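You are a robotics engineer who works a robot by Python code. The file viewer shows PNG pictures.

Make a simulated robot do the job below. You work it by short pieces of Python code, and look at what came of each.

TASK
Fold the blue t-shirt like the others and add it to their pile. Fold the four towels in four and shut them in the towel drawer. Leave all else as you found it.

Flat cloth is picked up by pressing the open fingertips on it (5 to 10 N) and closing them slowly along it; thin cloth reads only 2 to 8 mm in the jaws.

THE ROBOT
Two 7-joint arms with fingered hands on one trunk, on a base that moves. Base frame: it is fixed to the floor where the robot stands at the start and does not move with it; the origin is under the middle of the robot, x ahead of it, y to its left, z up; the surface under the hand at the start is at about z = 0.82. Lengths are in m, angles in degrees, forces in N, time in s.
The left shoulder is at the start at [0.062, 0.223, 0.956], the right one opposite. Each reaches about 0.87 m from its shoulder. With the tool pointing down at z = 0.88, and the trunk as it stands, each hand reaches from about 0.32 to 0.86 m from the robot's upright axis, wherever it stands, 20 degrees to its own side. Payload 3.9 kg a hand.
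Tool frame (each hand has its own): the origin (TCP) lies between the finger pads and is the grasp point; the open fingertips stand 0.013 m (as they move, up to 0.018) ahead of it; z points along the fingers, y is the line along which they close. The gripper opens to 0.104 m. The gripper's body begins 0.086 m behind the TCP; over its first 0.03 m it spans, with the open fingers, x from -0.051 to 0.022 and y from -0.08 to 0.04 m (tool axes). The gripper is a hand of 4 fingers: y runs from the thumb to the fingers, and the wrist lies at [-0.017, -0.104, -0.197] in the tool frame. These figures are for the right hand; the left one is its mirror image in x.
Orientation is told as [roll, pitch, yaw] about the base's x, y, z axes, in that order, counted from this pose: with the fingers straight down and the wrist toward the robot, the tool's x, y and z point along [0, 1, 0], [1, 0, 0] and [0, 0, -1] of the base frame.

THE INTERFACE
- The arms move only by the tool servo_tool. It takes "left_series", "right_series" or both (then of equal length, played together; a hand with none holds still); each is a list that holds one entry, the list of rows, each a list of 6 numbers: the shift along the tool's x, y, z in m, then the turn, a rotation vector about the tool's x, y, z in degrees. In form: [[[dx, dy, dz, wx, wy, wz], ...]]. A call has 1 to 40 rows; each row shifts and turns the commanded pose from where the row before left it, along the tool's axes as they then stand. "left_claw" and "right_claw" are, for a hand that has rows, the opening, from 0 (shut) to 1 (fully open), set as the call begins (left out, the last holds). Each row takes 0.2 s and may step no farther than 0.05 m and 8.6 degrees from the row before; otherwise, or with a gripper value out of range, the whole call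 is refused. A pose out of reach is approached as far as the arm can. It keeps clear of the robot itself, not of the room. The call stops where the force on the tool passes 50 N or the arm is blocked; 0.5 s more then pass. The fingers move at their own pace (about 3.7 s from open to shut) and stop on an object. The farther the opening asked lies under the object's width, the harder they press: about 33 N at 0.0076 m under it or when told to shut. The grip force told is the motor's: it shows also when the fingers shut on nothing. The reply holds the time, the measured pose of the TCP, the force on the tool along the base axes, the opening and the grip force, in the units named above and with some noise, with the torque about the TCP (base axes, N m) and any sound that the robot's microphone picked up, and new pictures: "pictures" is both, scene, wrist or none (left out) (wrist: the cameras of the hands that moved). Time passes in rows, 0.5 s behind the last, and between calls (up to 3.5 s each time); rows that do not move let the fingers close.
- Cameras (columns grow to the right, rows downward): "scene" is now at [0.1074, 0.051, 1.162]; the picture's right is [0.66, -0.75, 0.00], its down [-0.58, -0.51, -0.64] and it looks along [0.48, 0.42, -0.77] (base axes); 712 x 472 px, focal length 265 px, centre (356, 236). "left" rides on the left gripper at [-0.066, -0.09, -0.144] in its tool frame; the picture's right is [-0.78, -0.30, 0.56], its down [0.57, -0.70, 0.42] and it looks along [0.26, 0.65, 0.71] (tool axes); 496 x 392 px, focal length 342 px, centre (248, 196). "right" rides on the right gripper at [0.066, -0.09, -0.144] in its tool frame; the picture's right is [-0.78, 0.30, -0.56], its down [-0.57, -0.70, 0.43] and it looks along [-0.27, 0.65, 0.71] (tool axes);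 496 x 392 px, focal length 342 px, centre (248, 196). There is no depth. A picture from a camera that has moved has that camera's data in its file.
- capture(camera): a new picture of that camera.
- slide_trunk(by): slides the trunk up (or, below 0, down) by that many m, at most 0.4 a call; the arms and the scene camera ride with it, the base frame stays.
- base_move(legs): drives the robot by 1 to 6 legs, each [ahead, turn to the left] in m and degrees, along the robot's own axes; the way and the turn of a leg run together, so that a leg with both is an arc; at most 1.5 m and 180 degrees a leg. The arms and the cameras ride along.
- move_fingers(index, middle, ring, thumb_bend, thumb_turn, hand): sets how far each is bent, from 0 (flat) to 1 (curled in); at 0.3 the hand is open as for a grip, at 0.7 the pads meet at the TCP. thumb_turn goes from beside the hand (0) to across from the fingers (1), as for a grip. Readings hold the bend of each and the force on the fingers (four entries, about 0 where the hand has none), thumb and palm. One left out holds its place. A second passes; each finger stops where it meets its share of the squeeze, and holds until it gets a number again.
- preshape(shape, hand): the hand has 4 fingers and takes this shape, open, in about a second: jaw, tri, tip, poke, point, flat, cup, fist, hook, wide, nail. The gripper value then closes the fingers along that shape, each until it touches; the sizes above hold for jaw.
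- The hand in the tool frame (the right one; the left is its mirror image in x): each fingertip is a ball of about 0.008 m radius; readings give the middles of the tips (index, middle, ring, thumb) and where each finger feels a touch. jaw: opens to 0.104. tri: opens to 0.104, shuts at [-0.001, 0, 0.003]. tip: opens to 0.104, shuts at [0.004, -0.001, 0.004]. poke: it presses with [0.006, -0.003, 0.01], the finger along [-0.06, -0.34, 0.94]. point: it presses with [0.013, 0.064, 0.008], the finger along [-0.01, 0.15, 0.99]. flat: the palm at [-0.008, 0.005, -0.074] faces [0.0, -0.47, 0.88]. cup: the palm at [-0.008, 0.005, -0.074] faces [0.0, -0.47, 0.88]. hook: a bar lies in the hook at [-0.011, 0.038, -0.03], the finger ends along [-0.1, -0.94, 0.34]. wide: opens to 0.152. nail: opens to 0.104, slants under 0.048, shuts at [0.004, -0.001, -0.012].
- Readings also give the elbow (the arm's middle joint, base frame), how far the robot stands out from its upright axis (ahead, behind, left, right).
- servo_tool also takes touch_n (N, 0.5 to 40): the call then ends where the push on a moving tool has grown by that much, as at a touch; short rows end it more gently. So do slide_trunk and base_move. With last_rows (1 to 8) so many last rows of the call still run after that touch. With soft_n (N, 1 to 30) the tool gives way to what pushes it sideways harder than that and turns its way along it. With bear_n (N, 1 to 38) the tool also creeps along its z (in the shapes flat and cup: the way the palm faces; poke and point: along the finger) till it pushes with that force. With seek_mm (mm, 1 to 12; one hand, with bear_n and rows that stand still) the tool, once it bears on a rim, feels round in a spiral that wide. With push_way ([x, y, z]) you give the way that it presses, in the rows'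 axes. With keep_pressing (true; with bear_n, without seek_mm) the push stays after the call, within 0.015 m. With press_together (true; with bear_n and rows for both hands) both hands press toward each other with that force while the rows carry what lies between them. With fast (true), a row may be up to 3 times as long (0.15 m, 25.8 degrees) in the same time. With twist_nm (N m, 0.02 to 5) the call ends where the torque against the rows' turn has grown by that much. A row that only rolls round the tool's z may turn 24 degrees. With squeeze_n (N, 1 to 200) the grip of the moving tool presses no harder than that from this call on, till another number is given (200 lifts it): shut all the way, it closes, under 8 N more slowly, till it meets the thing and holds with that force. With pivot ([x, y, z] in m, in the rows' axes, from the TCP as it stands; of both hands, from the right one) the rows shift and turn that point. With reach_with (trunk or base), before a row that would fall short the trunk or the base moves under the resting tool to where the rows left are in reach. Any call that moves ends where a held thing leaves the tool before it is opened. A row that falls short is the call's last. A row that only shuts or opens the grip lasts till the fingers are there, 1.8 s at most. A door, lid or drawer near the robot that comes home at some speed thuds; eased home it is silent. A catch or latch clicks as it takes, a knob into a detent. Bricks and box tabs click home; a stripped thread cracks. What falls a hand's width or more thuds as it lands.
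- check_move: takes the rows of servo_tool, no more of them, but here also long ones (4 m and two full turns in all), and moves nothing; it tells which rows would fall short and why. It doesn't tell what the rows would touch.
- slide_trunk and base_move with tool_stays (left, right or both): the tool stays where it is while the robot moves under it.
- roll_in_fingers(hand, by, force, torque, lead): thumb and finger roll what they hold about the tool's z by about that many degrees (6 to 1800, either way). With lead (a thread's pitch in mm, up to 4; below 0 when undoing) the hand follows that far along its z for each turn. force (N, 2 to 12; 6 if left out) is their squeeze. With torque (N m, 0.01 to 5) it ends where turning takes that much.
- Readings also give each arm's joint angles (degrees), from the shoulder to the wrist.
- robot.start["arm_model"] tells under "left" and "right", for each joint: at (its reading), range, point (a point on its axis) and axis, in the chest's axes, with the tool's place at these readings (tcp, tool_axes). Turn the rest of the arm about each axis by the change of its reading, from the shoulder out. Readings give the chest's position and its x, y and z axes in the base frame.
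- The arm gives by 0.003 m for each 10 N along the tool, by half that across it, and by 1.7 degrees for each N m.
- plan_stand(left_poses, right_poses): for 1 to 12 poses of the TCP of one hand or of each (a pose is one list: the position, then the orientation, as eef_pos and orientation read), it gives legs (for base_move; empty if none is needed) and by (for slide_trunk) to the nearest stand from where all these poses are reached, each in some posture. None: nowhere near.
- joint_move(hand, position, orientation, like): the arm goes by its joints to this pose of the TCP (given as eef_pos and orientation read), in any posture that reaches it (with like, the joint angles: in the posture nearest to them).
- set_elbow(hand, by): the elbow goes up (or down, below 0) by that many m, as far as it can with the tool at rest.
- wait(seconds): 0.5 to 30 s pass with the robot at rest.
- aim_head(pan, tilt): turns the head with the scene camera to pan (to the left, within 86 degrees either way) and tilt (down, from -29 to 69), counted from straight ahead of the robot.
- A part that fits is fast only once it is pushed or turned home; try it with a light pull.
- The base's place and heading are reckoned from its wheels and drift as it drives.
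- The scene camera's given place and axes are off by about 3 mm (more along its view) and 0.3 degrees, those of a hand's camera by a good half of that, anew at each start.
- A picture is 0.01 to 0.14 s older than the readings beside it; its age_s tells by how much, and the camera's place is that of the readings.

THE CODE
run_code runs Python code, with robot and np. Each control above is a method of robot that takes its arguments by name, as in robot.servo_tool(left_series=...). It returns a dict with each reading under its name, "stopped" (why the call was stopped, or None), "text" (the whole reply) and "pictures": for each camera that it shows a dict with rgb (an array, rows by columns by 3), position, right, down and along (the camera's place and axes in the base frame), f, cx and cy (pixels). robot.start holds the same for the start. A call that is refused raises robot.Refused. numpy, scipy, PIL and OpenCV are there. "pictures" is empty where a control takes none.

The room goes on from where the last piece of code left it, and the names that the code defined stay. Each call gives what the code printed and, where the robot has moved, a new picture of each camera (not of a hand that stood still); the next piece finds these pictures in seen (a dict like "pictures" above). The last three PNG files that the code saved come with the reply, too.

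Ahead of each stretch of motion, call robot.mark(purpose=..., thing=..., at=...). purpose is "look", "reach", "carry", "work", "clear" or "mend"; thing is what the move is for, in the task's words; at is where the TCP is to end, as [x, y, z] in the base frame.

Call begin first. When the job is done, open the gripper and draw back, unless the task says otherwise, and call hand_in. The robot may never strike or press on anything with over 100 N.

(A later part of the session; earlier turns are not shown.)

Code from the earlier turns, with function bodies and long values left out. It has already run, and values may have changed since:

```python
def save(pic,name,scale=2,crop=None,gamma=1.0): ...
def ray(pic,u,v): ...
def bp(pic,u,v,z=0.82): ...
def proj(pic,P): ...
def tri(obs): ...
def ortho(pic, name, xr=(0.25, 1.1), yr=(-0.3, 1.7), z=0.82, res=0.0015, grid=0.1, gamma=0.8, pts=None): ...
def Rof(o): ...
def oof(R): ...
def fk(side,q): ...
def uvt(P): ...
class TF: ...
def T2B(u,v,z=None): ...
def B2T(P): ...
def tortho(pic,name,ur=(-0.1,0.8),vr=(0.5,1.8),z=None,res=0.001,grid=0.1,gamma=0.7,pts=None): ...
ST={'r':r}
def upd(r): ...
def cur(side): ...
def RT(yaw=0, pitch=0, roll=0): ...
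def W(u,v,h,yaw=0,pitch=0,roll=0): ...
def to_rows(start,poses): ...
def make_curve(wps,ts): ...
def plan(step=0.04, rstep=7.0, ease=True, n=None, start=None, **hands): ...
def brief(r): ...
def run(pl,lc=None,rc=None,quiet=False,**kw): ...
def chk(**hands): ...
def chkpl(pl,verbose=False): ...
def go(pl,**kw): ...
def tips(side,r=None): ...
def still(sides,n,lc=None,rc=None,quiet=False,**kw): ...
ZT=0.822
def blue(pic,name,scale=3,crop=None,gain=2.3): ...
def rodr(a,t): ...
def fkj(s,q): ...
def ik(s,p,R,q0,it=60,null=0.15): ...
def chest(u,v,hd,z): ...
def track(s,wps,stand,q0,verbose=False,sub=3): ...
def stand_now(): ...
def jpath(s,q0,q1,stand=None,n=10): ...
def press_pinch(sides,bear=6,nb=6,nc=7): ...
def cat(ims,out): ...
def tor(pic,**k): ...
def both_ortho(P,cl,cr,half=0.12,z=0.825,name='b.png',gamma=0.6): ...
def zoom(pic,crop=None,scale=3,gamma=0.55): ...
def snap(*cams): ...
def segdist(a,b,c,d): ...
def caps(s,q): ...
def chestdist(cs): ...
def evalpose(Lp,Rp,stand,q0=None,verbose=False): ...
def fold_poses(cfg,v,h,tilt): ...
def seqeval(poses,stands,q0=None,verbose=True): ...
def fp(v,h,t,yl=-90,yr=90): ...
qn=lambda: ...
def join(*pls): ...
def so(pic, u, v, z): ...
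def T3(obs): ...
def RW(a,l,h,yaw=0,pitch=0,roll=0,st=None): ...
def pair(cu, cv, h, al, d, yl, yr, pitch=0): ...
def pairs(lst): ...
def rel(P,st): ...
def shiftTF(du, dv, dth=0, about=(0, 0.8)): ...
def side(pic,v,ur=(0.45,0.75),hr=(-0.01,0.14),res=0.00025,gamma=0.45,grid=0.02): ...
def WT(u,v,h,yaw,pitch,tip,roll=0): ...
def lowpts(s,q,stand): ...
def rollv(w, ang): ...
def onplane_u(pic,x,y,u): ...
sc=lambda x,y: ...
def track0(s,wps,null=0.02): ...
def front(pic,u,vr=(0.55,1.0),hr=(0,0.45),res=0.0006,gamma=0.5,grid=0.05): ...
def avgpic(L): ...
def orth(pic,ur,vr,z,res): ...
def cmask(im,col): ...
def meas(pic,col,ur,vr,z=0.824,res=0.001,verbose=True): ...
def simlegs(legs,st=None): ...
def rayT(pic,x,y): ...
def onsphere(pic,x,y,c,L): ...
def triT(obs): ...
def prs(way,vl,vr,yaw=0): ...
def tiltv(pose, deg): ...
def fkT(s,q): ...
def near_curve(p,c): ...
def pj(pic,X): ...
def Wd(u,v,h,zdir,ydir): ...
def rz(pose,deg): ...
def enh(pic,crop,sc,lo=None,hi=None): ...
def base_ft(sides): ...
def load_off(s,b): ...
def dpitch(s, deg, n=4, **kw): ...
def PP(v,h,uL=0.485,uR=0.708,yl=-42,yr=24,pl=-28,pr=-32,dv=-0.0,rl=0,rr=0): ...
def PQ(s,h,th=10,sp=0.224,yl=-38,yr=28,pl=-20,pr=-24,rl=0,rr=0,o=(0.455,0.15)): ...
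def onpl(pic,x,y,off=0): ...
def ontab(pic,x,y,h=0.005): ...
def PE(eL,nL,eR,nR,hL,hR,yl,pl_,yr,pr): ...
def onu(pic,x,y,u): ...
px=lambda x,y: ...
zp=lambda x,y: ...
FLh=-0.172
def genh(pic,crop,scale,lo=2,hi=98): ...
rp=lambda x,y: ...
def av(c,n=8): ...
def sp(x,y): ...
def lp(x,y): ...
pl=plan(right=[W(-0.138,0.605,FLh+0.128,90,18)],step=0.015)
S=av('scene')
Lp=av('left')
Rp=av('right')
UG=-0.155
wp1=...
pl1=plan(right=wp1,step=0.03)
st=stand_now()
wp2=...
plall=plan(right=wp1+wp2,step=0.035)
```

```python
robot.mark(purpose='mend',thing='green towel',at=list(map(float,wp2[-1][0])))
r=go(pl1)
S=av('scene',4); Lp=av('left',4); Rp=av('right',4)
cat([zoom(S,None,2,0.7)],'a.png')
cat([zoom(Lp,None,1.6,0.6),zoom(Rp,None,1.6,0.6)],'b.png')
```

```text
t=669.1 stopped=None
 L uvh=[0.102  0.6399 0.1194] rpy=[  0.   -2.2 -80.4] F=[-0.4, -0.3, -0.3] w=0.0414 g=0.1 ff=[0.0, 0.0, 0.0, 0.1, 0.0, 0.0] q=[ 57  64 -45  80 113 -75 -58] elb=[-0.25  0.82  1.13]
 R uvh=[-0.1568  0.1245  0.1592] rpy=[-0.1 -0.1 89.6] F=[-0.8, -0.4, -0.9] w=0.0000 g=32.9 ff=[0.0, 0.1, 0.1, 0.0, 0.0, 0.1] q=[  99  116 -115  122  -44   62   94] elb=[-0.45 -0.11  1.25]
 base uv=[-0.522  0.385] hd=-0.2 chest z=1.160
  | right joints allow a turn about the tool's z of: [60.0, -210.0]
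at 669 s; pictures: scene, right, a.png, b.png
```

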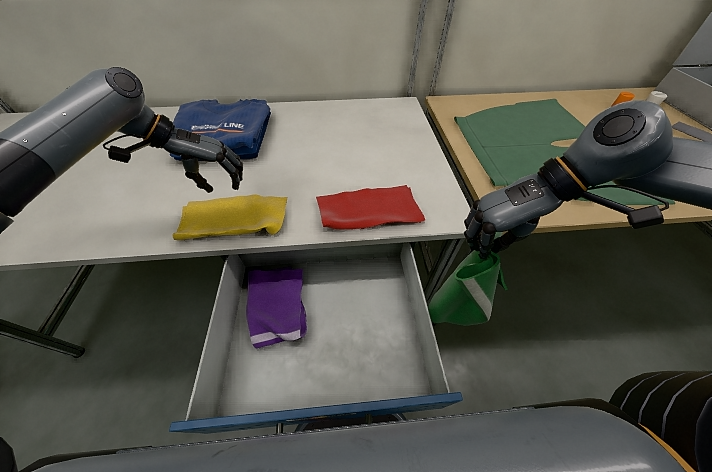

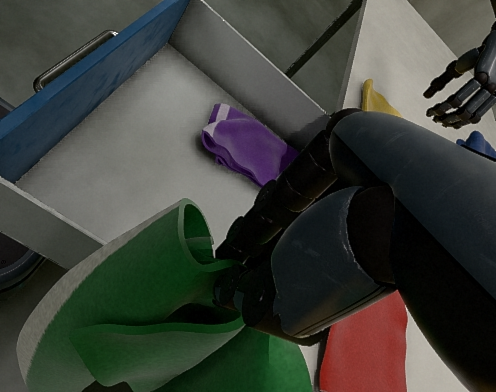

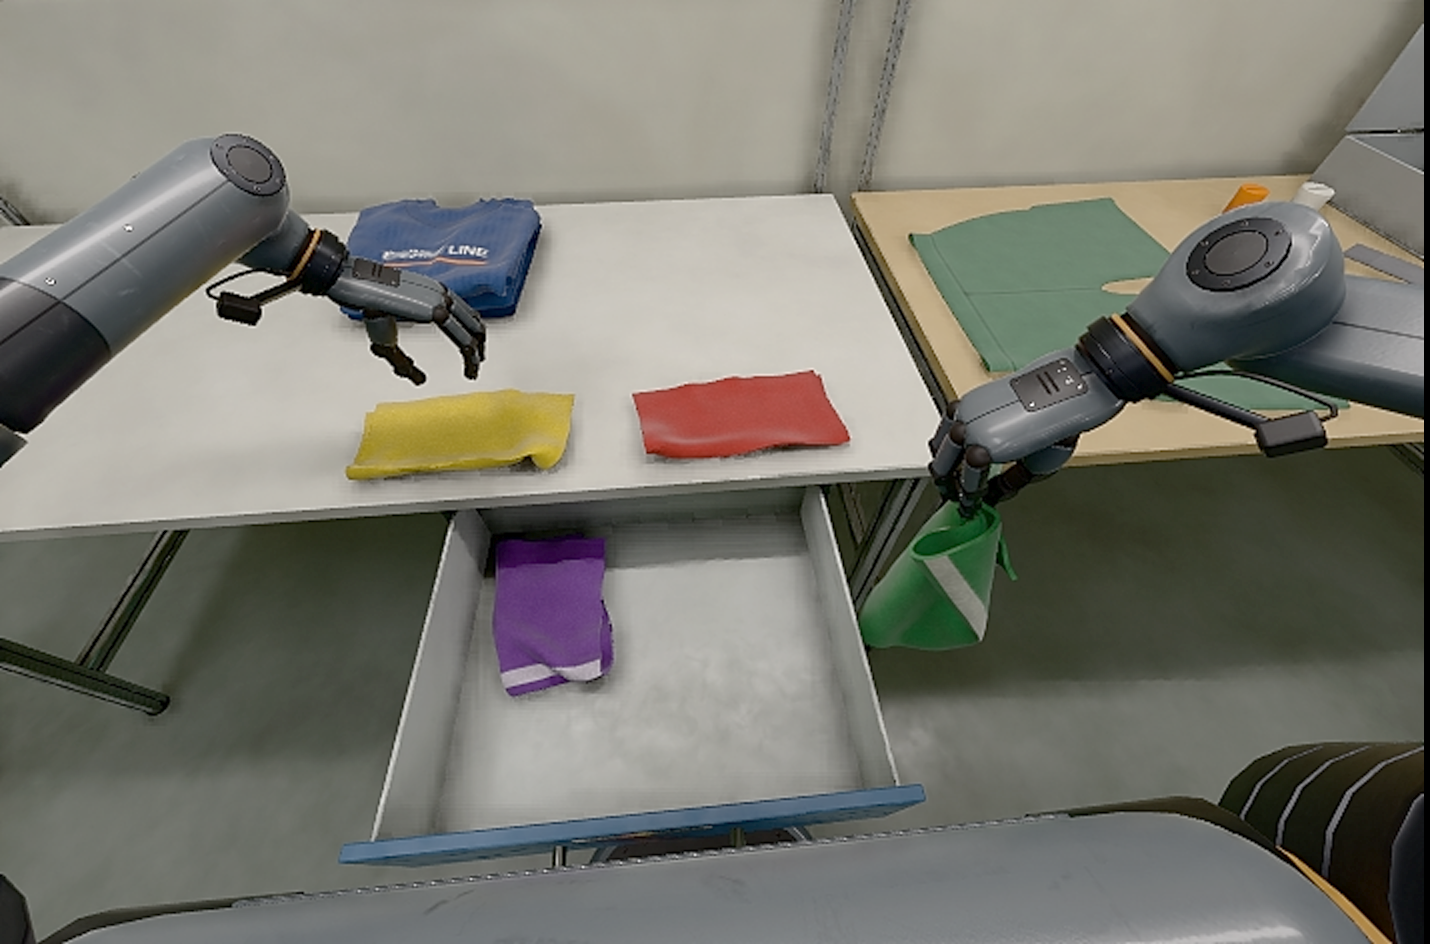

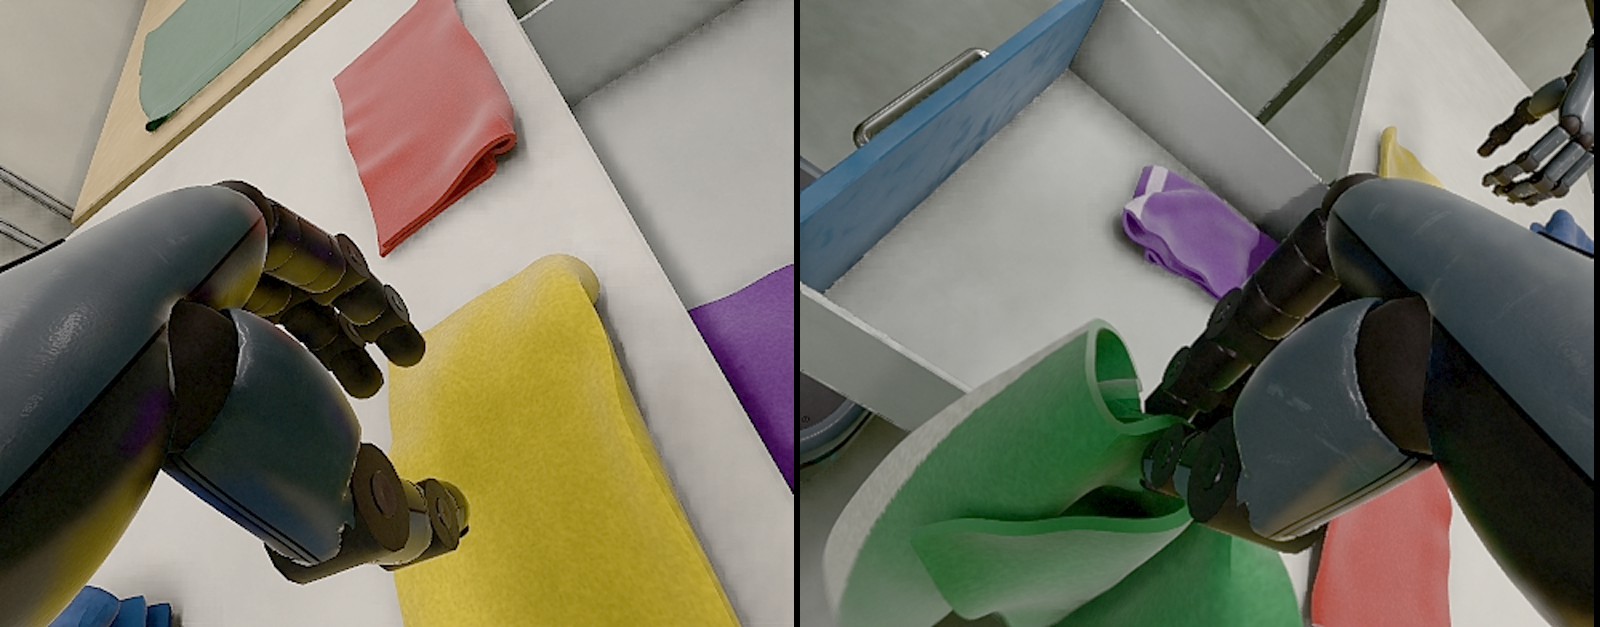

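```python
pl2=plan(right=wp2[:5],step=0.025)
r=go(pl2)
S=av('scene',4); Lp=av('left',4); Rp=av('right',4)
cat([zoom(S,(230,220,480,400),5,0.7)],'a.png')
cat([zoom(Lp,(300,0,496,200),3,0.6),zoom(Rp,None,1.6,0.6)],'b.png')
```

```text
t=677.1 stopped=None
 L uvh=[0.1021 0.6399 0.1193] rpy=[  0.   -2.2 -80.4] F=[-0.4, 0.1, -0.1] w=0.0414 g=0.2 ff=[0.0, 0.0, 0.0, 0.0, 0.0, 0.0] q=[ 57  64 -45  80 113 -75 -58] elb=[-0.25  0.82  1.13]
 R uvh=[-0.1554  0.3987 -0.0901] rpy=[-0.2 36.1 89.9] F=[-0.8, -0.4, -0.5] w=0.0000 g=33.0 ff=[0.0, 0.0, 0.0, 0.0, 0.1, 0.1] q=[ 100   17 -124   89  -74   39  170] elb=[-0.15  0.2   1.21]
 base uv=[-0.522  0.385] hd=-0.2 chest z=1.159
  | right joints allow a turn about the tool's z of: [0.0, -100.0]
at 677 s; pictures: scene, right, a.png, b.png
```

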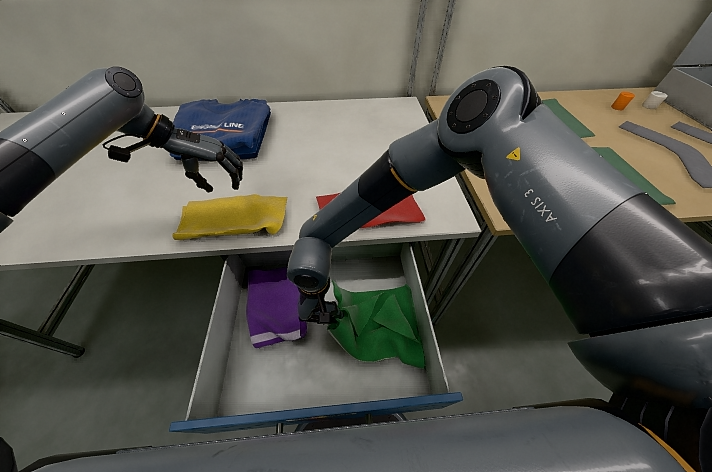

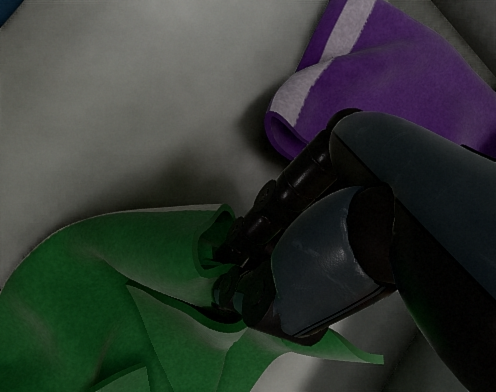

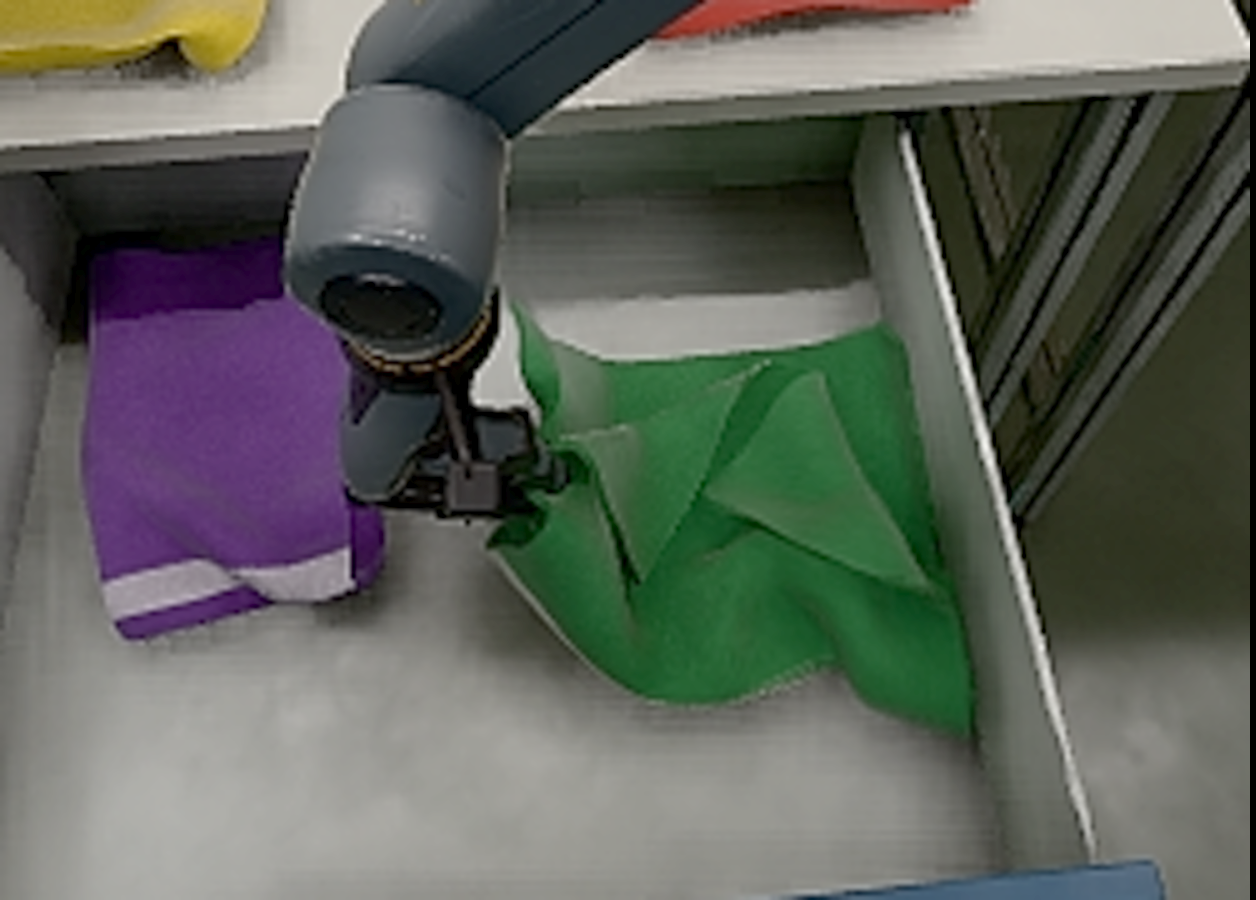

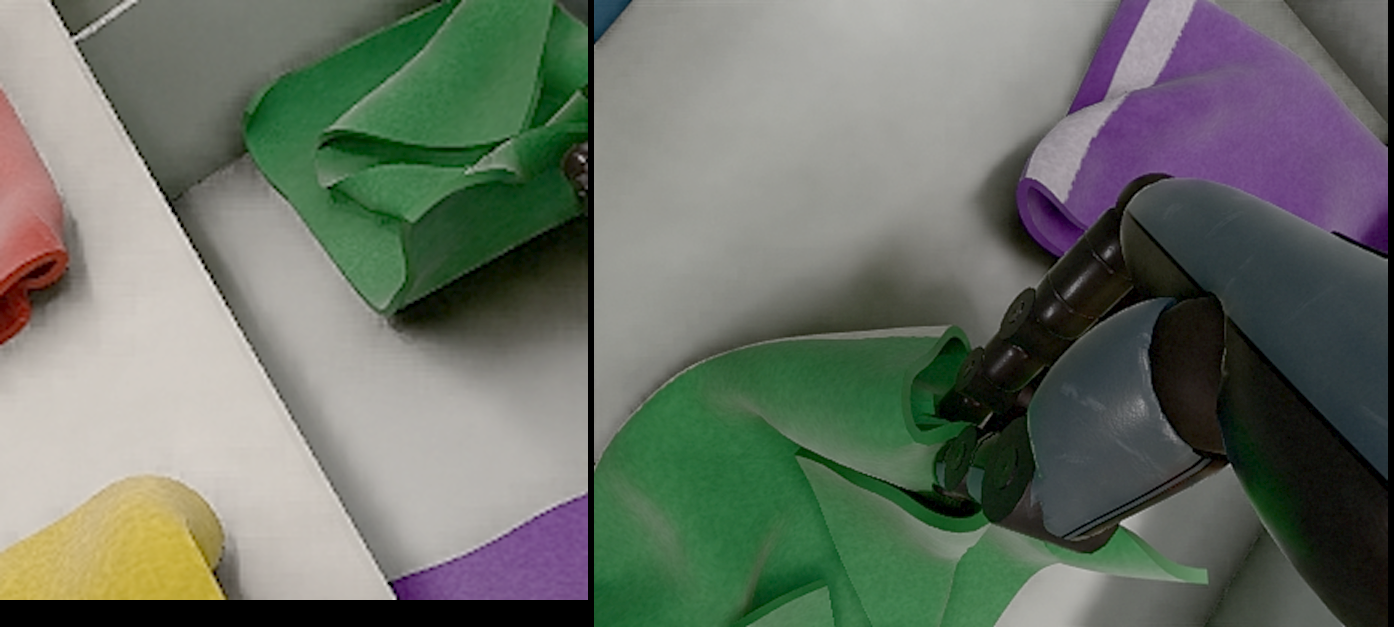

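```python
pl=plan(right=[W(-0.158,0.44,FLh+0.072,90,33),W(-0.163,0.478,FLh+0.062,90,28)],step=0.02)
r=go(pl)
S=av('scene',6); Lp=av('left',6); Rp=av('right',6)
cat([zoom(S,(230,220,480,400),5,0.7)],'a.png')
cat([zoom(Lp,(300,0,496,200),3,0.6),zoom(Rp,None,1.6,0.6)],'b.png')
cat([tor(S,ur=(-0.35,0.06),vr=(0.18,0.69),z=ZT-0.165,res=0.0006,gamma=0.7)],'c.png')
```

```text
t=679.4 stopped=None
 L uvh=[0.1021 0.64   0.1193] rpy=[  0.   -2.2 -80.4] F=[-0.1, -0.2, -0.2] w=0.0414 g=0.1 ff=[0.1, 0.1, 0.1, 0.0, 0.0, 0.0] q=[ 57  64 -45  80 113 -75 -58] elb=[-0.25  0.82  1.13]
 R uvh=[-0.1631  0.4777 -0.1096] rpy=[ 0.1 28.  90.3] F=[-1.2, -0.2, 0.0] w=0.0000 g=32.6 ff=[0.0, 0.0, 0.0, 0.1, 0.0, 0.0] q=[  95   10 -120   80  -73   35  169] elb=[-0.15  0.23  1.17]
 base uv=[-0.522  0.385] hd=-0.2 chest z=1.159
  | right joints allow a turn about the tool's z of: [0.0, -70.0]
at 679 s; pictures: scene, right, a.png, b.png, c.png
```

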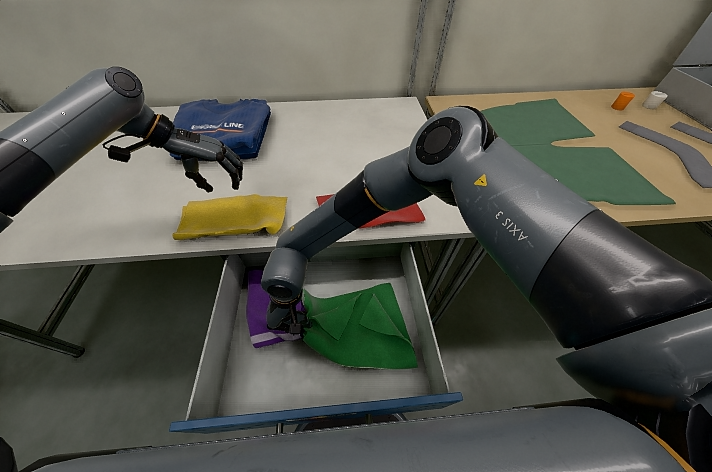

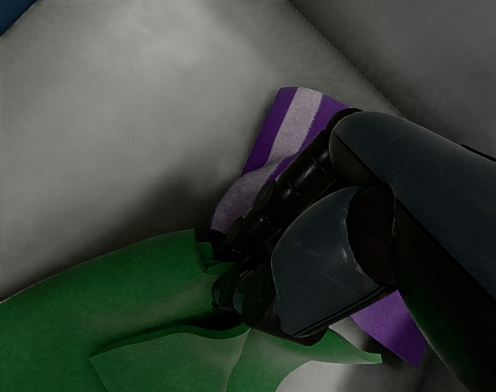

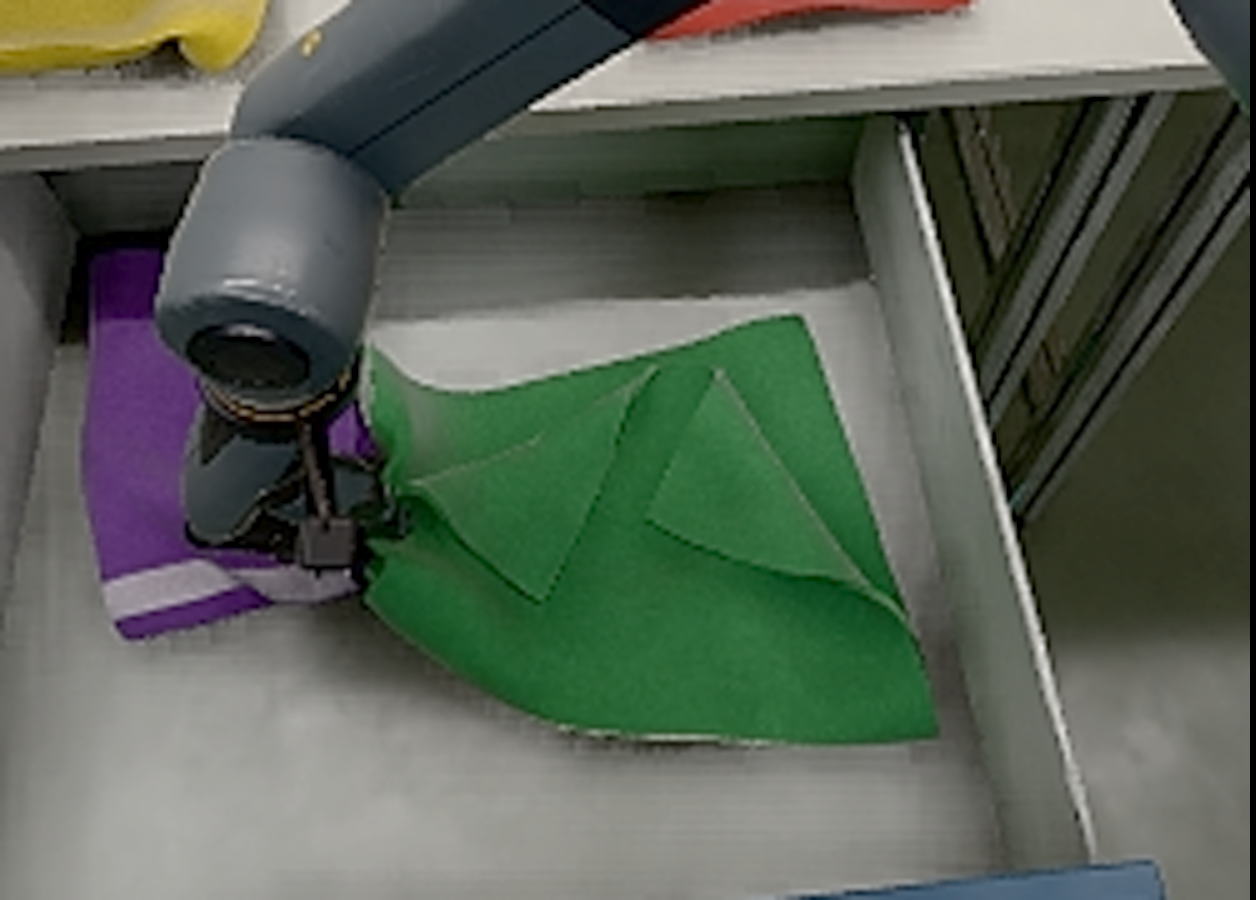

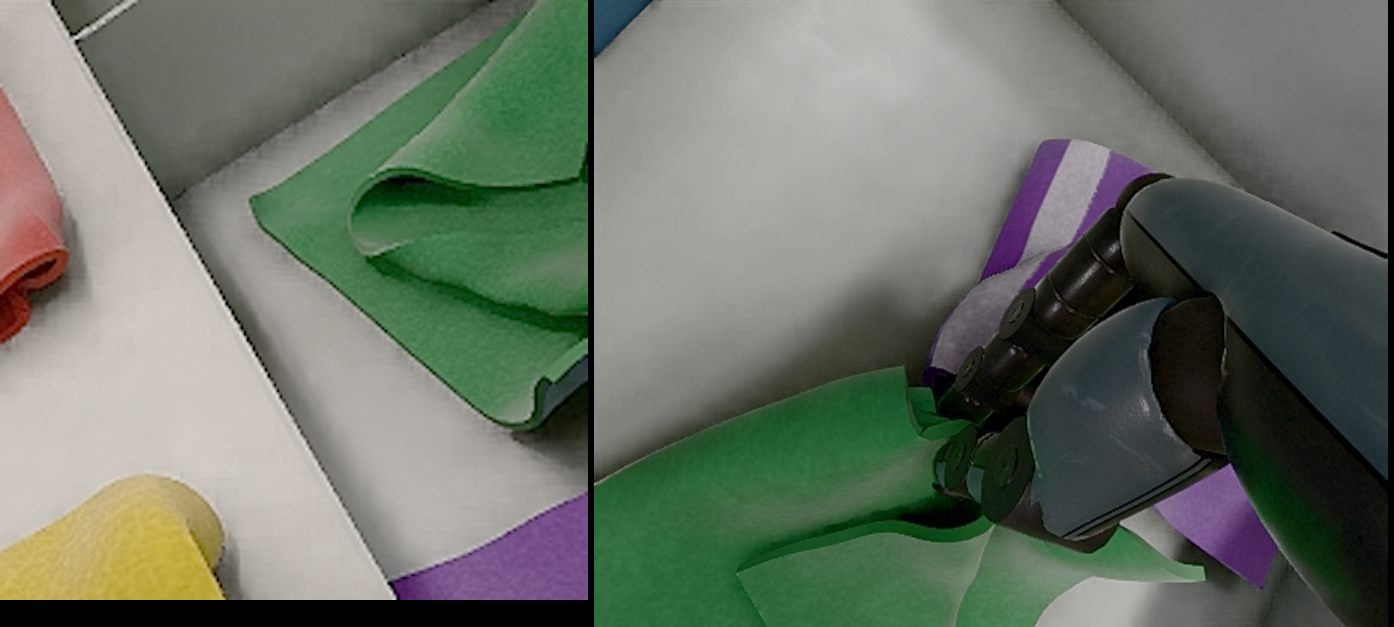

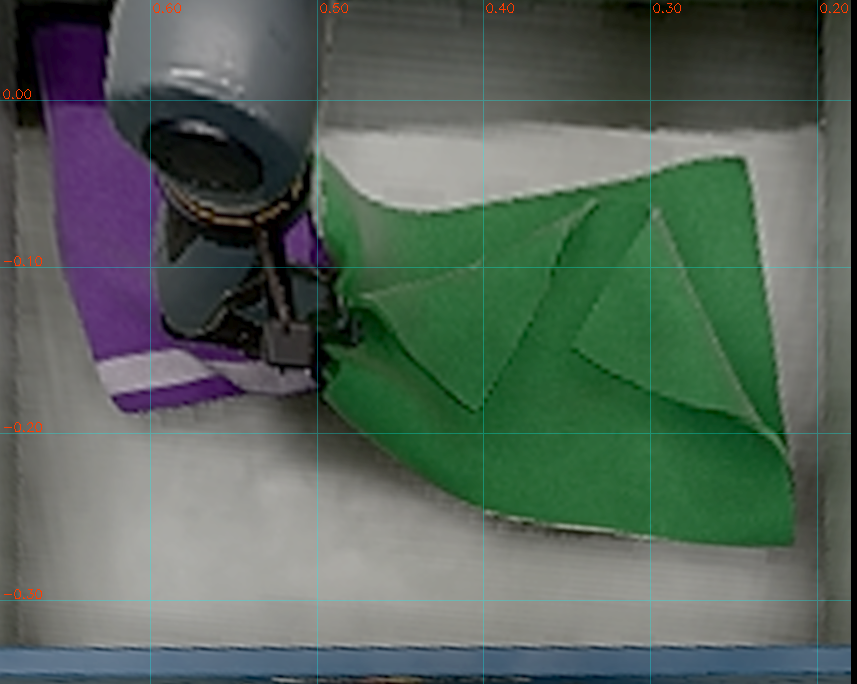

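```python
robot.mark(purpose='clear',thing='green towel',at=list(map(float,W(-0.163,0.47,FLh+0.11)[0])))
pl=plan(right=[W(-0.164,0.48,FLh+0.064,90,18)],n=5,ease=False)
r=go(pl,rc=0.4,quiet=True)
r=still(['right'],2,quiet=True)
S=av('scene',6); Lp=av('left',6); Rp=av('right',6);brief(ST['r'])
cat([zoom(S,(230,220,480,400),5,0.7)],'a.png')
cat([zoom(Lp,(300,0,496,200),3,0.6),zoom(Rp,None,1.6,0.55)],'b.png')
```

```text
t=681.3 stopped=None
 L uvh=[0.1021 0.6399 0.1193] rpy=[  0.   -2.2 -80.4] F=[-0.2, -0.3, 0.0] w=0.0414 g=0.1 ff=[0.0, 0.1, 0.0, 0.1, 0.0, 0.0] q=[ 57  64 -45  80 113 -75 -58] elb=[-0.25  0.82  1.13]
 R uvh=[-0.1641  0.4797 -0.1081] rpy=[ 0.2 17.9 90. ] F=[-0.9, 0.1, -0.6] w=0.0423 g=0.1 ff=[0.0, 0.1, 0.1, 0.0, 0.1, 0.0] q=[  93   16 -120   86  -76   25  168] elb=[-0.14  0.2   1.17]
 base uv=[-0.522  0.385] hd=-0.2 chest z=1.159
  | right joints allow a turn about the tool's z of: [0.0, -90.0]
at 681 s; pictures: scene, right, a.png, b.png
```

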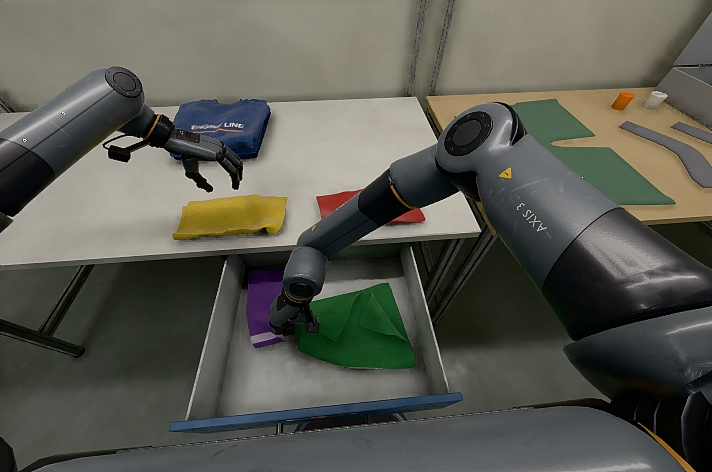

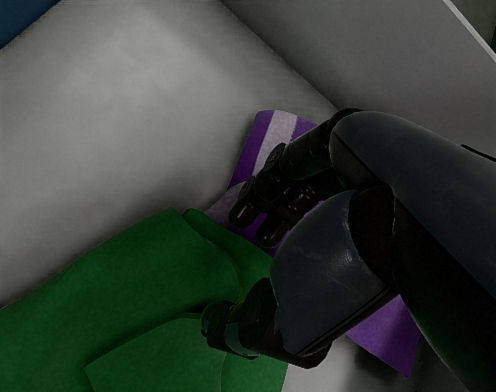

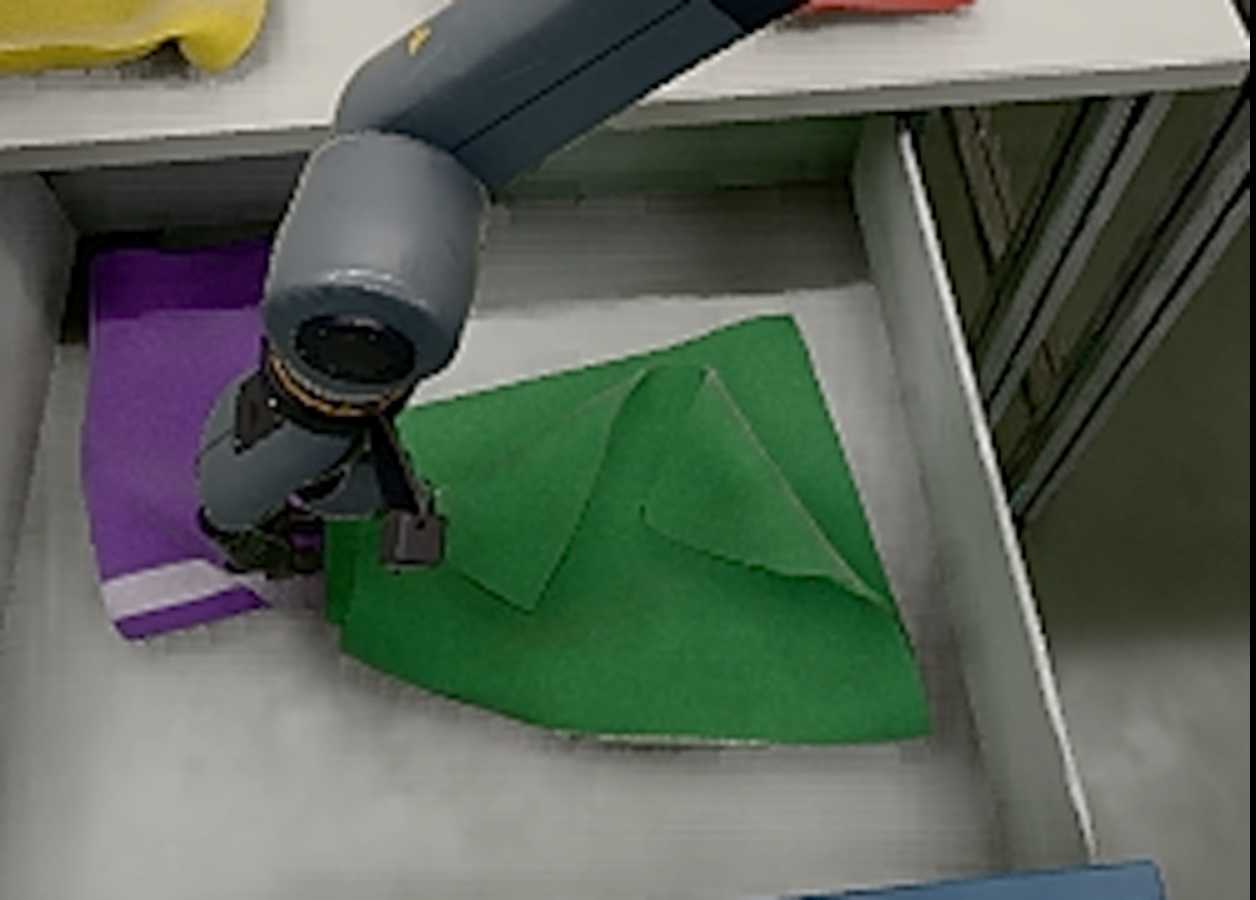

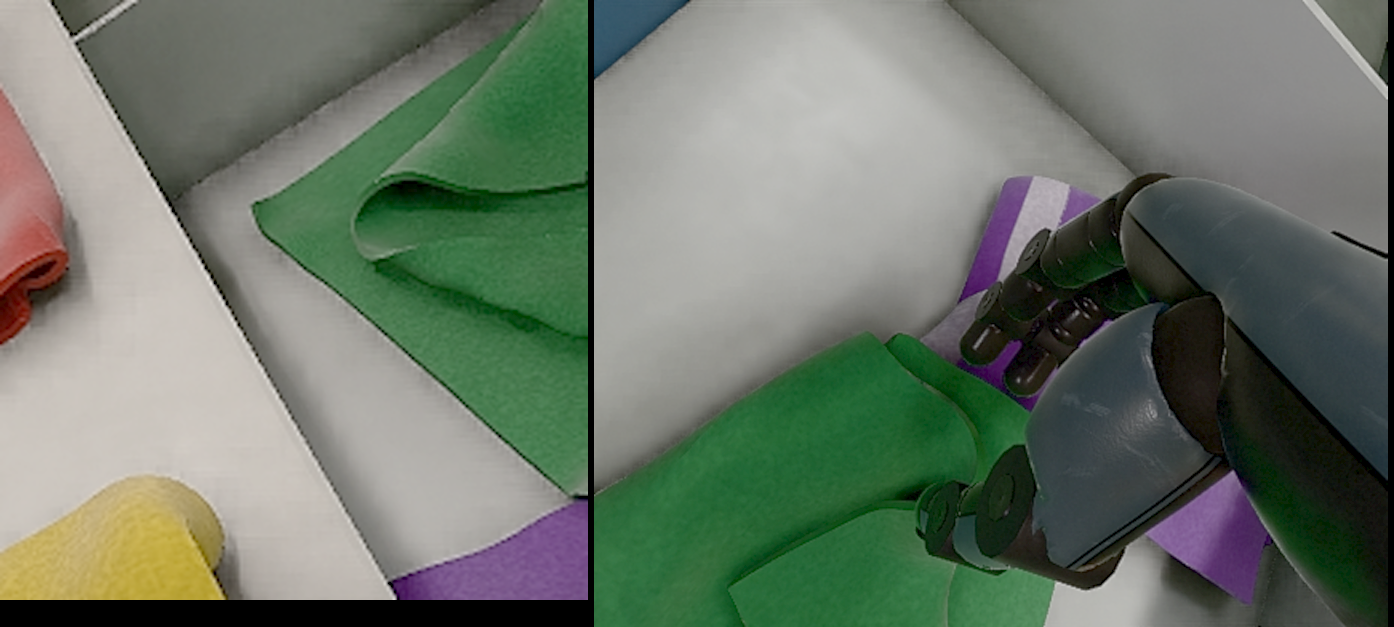

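```python
wp=[W(-0.16,0.465,FLh+0.125,82,9),W(-0.13,0.35,FLh+0.15,42,0),W(-0.10,0.272,FLh+0.11,5,-1.7)]
pl=plan(right=wp,step=0.035)
ok=chkpl(pl,True)
if ok:
    robot.mark(purpose='mend',thing='green towel',at=list(map(float,W(-0.083,0.252,FLh+0.008)[0])))
    r=go(pl,rc=0.55)
    S=av('scene',6); Lp=av('left',6); Rp=av('right',6)
    cat([tor(S,ur=(-0.35,0.06),vr=(0.18,0.69),z=ZT-0.168,res=0.0005,gamma=0.7)],'c.png')
    cat([zoom(Lp,(300,0,496,250),3,0.6),zoom(Rp,None,2,0.55)],'b.png')
```

```text
every row is in reach
t=684.7 stopped=None
 L uvh=[0.102  0.6397 0.1194] rpy=[  0.   -2.2 -80.4] F=[-0.1, -0.3, 0.1] w=0.0414 g=0.1 ff=[0.0, 0.1, 0.0, 0.0, 0.0, 0.0] q=[ 57  64 -45  80 113 -75 -58] elb=[-0.25  0.82  1.13]
 R uvh=[-0.1005  0.2717 -0.0616] rpy=[-0.2 -1.5  4.9] F=[-1.0, -0.3, -0.2] w=0.0561 g=0.2 ff=[0.0, 0.0, 0.0, 0.0, 0.0, 0.0] q=[  84   58 -133  131    2  -61  129] elb=[-0.21 -0.01  1.18]
 base uv=[-0.522  0.385] hd=-0.2 chest z=1.160
  | right joints allow a turn about the tool's z of: [80.0, -360.0]
at 685 s; pictures: scene, right, c.png, b.png
```

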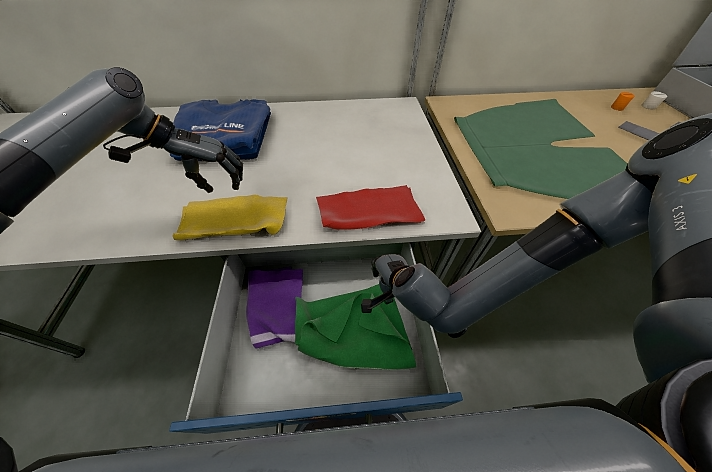

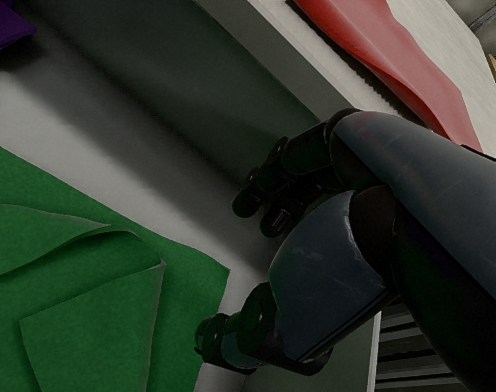

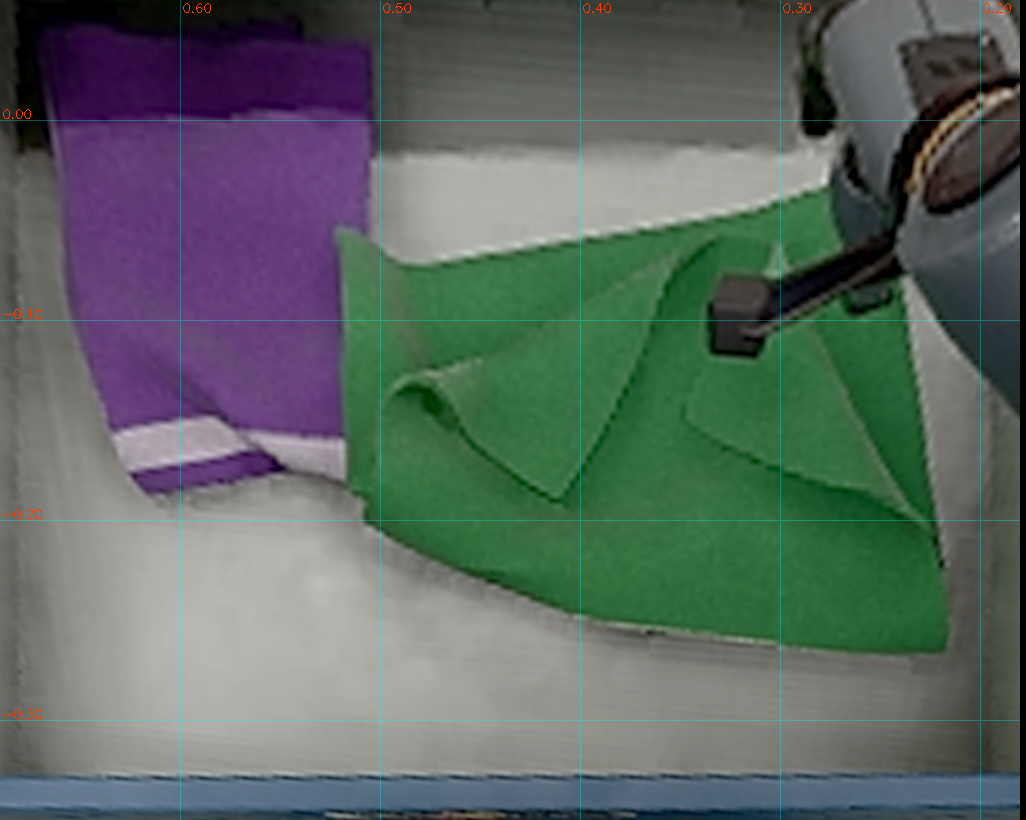

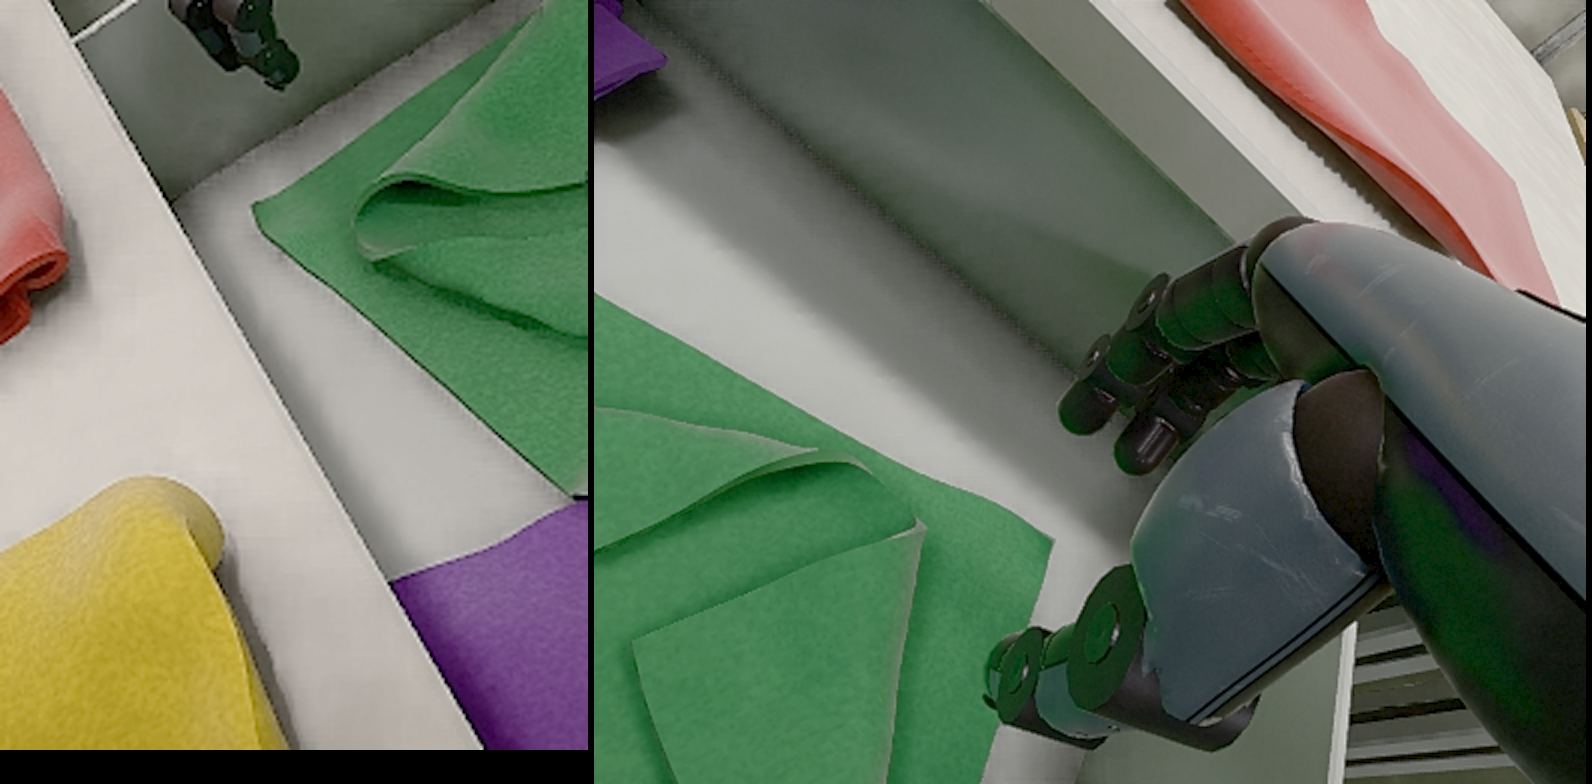

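```python
print(ST['r']['trunk travel left (down, up)'], ST['r']['stands out'])
def rp(x,y): return (Rp,(x-594)/2,y/2)
def lp(x,y): return (Lp,300+x/3,y/3)
print('corner',triT([rp(1054,540),lp(252,204)]), ontab(*rp(1054,540),-0.172))
print('loop B top',triT([rp(922,522),lp(375,183)]))
cat([tor(Rp,ur=(-0.2,0.06),vr=(0.17,0.42),z=ZT-0.173,res=0.0004,gamma=0.5,grid=0.02)],'a.png')
Lh=W(-0.12,0.452,FLh+0.11,5,-1.5); Rh=W(-0.09,0.262,FLh+0.10,3,-1.7)
pl=plan(left=[W(0.0,0.575,0.125,-48,-2),W(-0.105,0.485,0.06,-8,-1.5),Lh],right=[cur('right'),W(-0.095,0.266,FLh+0.105,4,-1.7),Rh],step=0.035)
print(chkpl(pl,True),len(pl['left']))
st=stand_now()
res=seqeval([(Lh,Rh),(W(-0.12,0.445,FLh+0.008,8,-1.5),W(-0.083,0.255,FLh+0.008,3,-1.7))],[st]*2,q0=qn())
```

```text
[-0.612, 0.328] [0.68, 0.24, 0.51, 0.47]
corner (array([-0.0451,  0.2402, -0.1597]), [0.0004, 0.0004]) [-0.0375  0.2359 -0.172 ]
loop B top (array([-0.0885,  0.2967, -0.1378]), [0.0021, 0.0021])
every row is in reach
True 16
(np.float64(-0.5235581633859486), np.float64(0.3836086267812005), np.float64(-0.15275710291423783), np.float64(1.1604)) err 0.000 mg 16 chest 0.076 arms 0.020 {'left': [14, 42, -68, 127, -11, -85, 82], 'right': [33, 63, -82, 128, 0, -67, 93]}
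(np.float64(-0.5235581633859486), np.float64(0.3836086267812005), np.float64(-0.15275710291423783), np.float64(1.1604)) err 0.000 mg 34 chest 0.064 arms 0.016 {'left': [10, 35, -71, 108, -19, -74, 90], 'right': [20, 52, -76, 110, -10, -57, 90]}
at 685 s; pictures: scene, a.png
```

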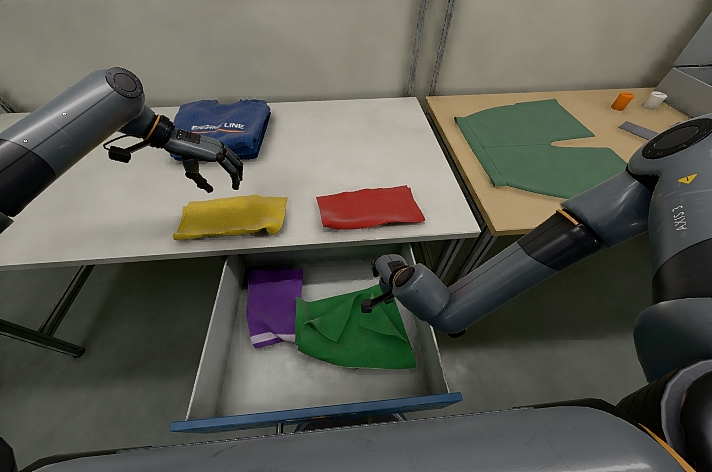

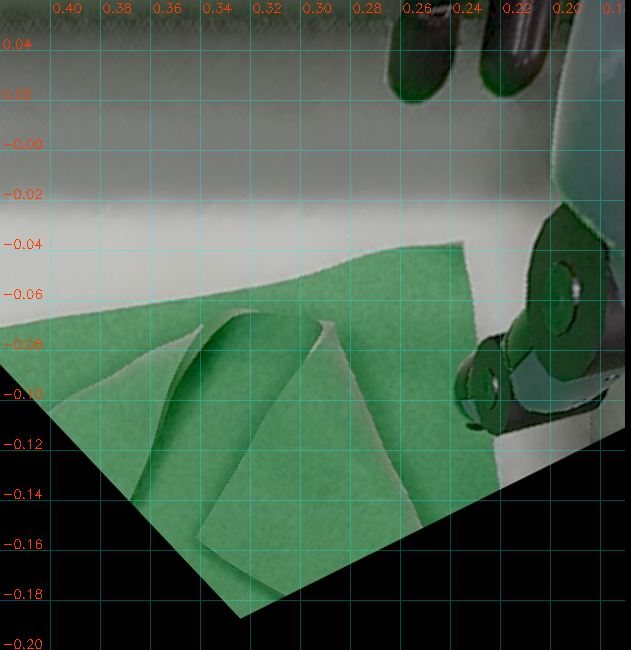

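```python
Lh=W(-0.10,0.452,FLh+0.10,0,-1.5); Rh=W(-0.092,0.264,FLh+0.07,5,-1.7)
pl=plan(left=[W(0.0,0.575,0.125,-50,-2),W(-0.095,0.485,0.06,-12,-1.5),Lh],right=[W(-0.099,0.27,FLh+0.105,5,-1.7),W(-0.095,0.266,FLh+0.09,5,-1.7),Rh],step=0.035)
robot.mark(purpose='mend',thing='green towel',at=list(map(float,W(-0.126,0.443,FLh+0.008)[0])))
r=go(pl,lc=0.55)
S=av('scene',6); Lp=av('left',6); Rp=av('right',6)
cat([tor(Lp,ur=(-0.22,0.02),vr=(0.3,0.56),z=ZT-0.173,res=0.0004,gamma=0.5,grid=0.02),tor(Rp,ur=(-0.22,0.02),vr=(0.17,0.42),z=ZT-0.173,res=0.0004,gamma=0.5,grid=0.02)],'a.png')
cat([zoom(Lp,None,1.6,0.5),zoom(Rp,None,1.6,0.5)],'b.png')
```

```text
t=688.6 stopped=None
 L uvh=[-0.1005  0.4519 -0.0724] rpy=[ 0.2 -1.7 -0.1] F=[-0.4, -0.2, 0.4] w=0.0549 g=0.1 ff=[0.0, 0.0, 0.0, 0.1, 0.1, 0.0] q=[ -2  26 -51 121 -18 -77  58] elb=[-0.45  0.72  0.89]
 R uvh=[-0.0922  0.2646 -0.102 ] rpy=[ 0.1 -2.   5.1] F=[-1.0, -0.6, 0.4] w=0.0561 g=0.0 ff=[0.0, 0.1, 0.1, 0.1, 0.0, 0.0] q=[  72   58 -126  123   -3  -59  126] elb=[-0.22 -0.03  1.14]
 base uv=[-0.522  0.385] hd=-0.2 chest z=1.159
  | left joints allow a turn about the tool's z of: [280.0, -40.0]
  | right joints allow a turn about the tool's z of: [50.0, -280.0]
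at 689 s; pictures: scene, right, left, a.png, b.png
```

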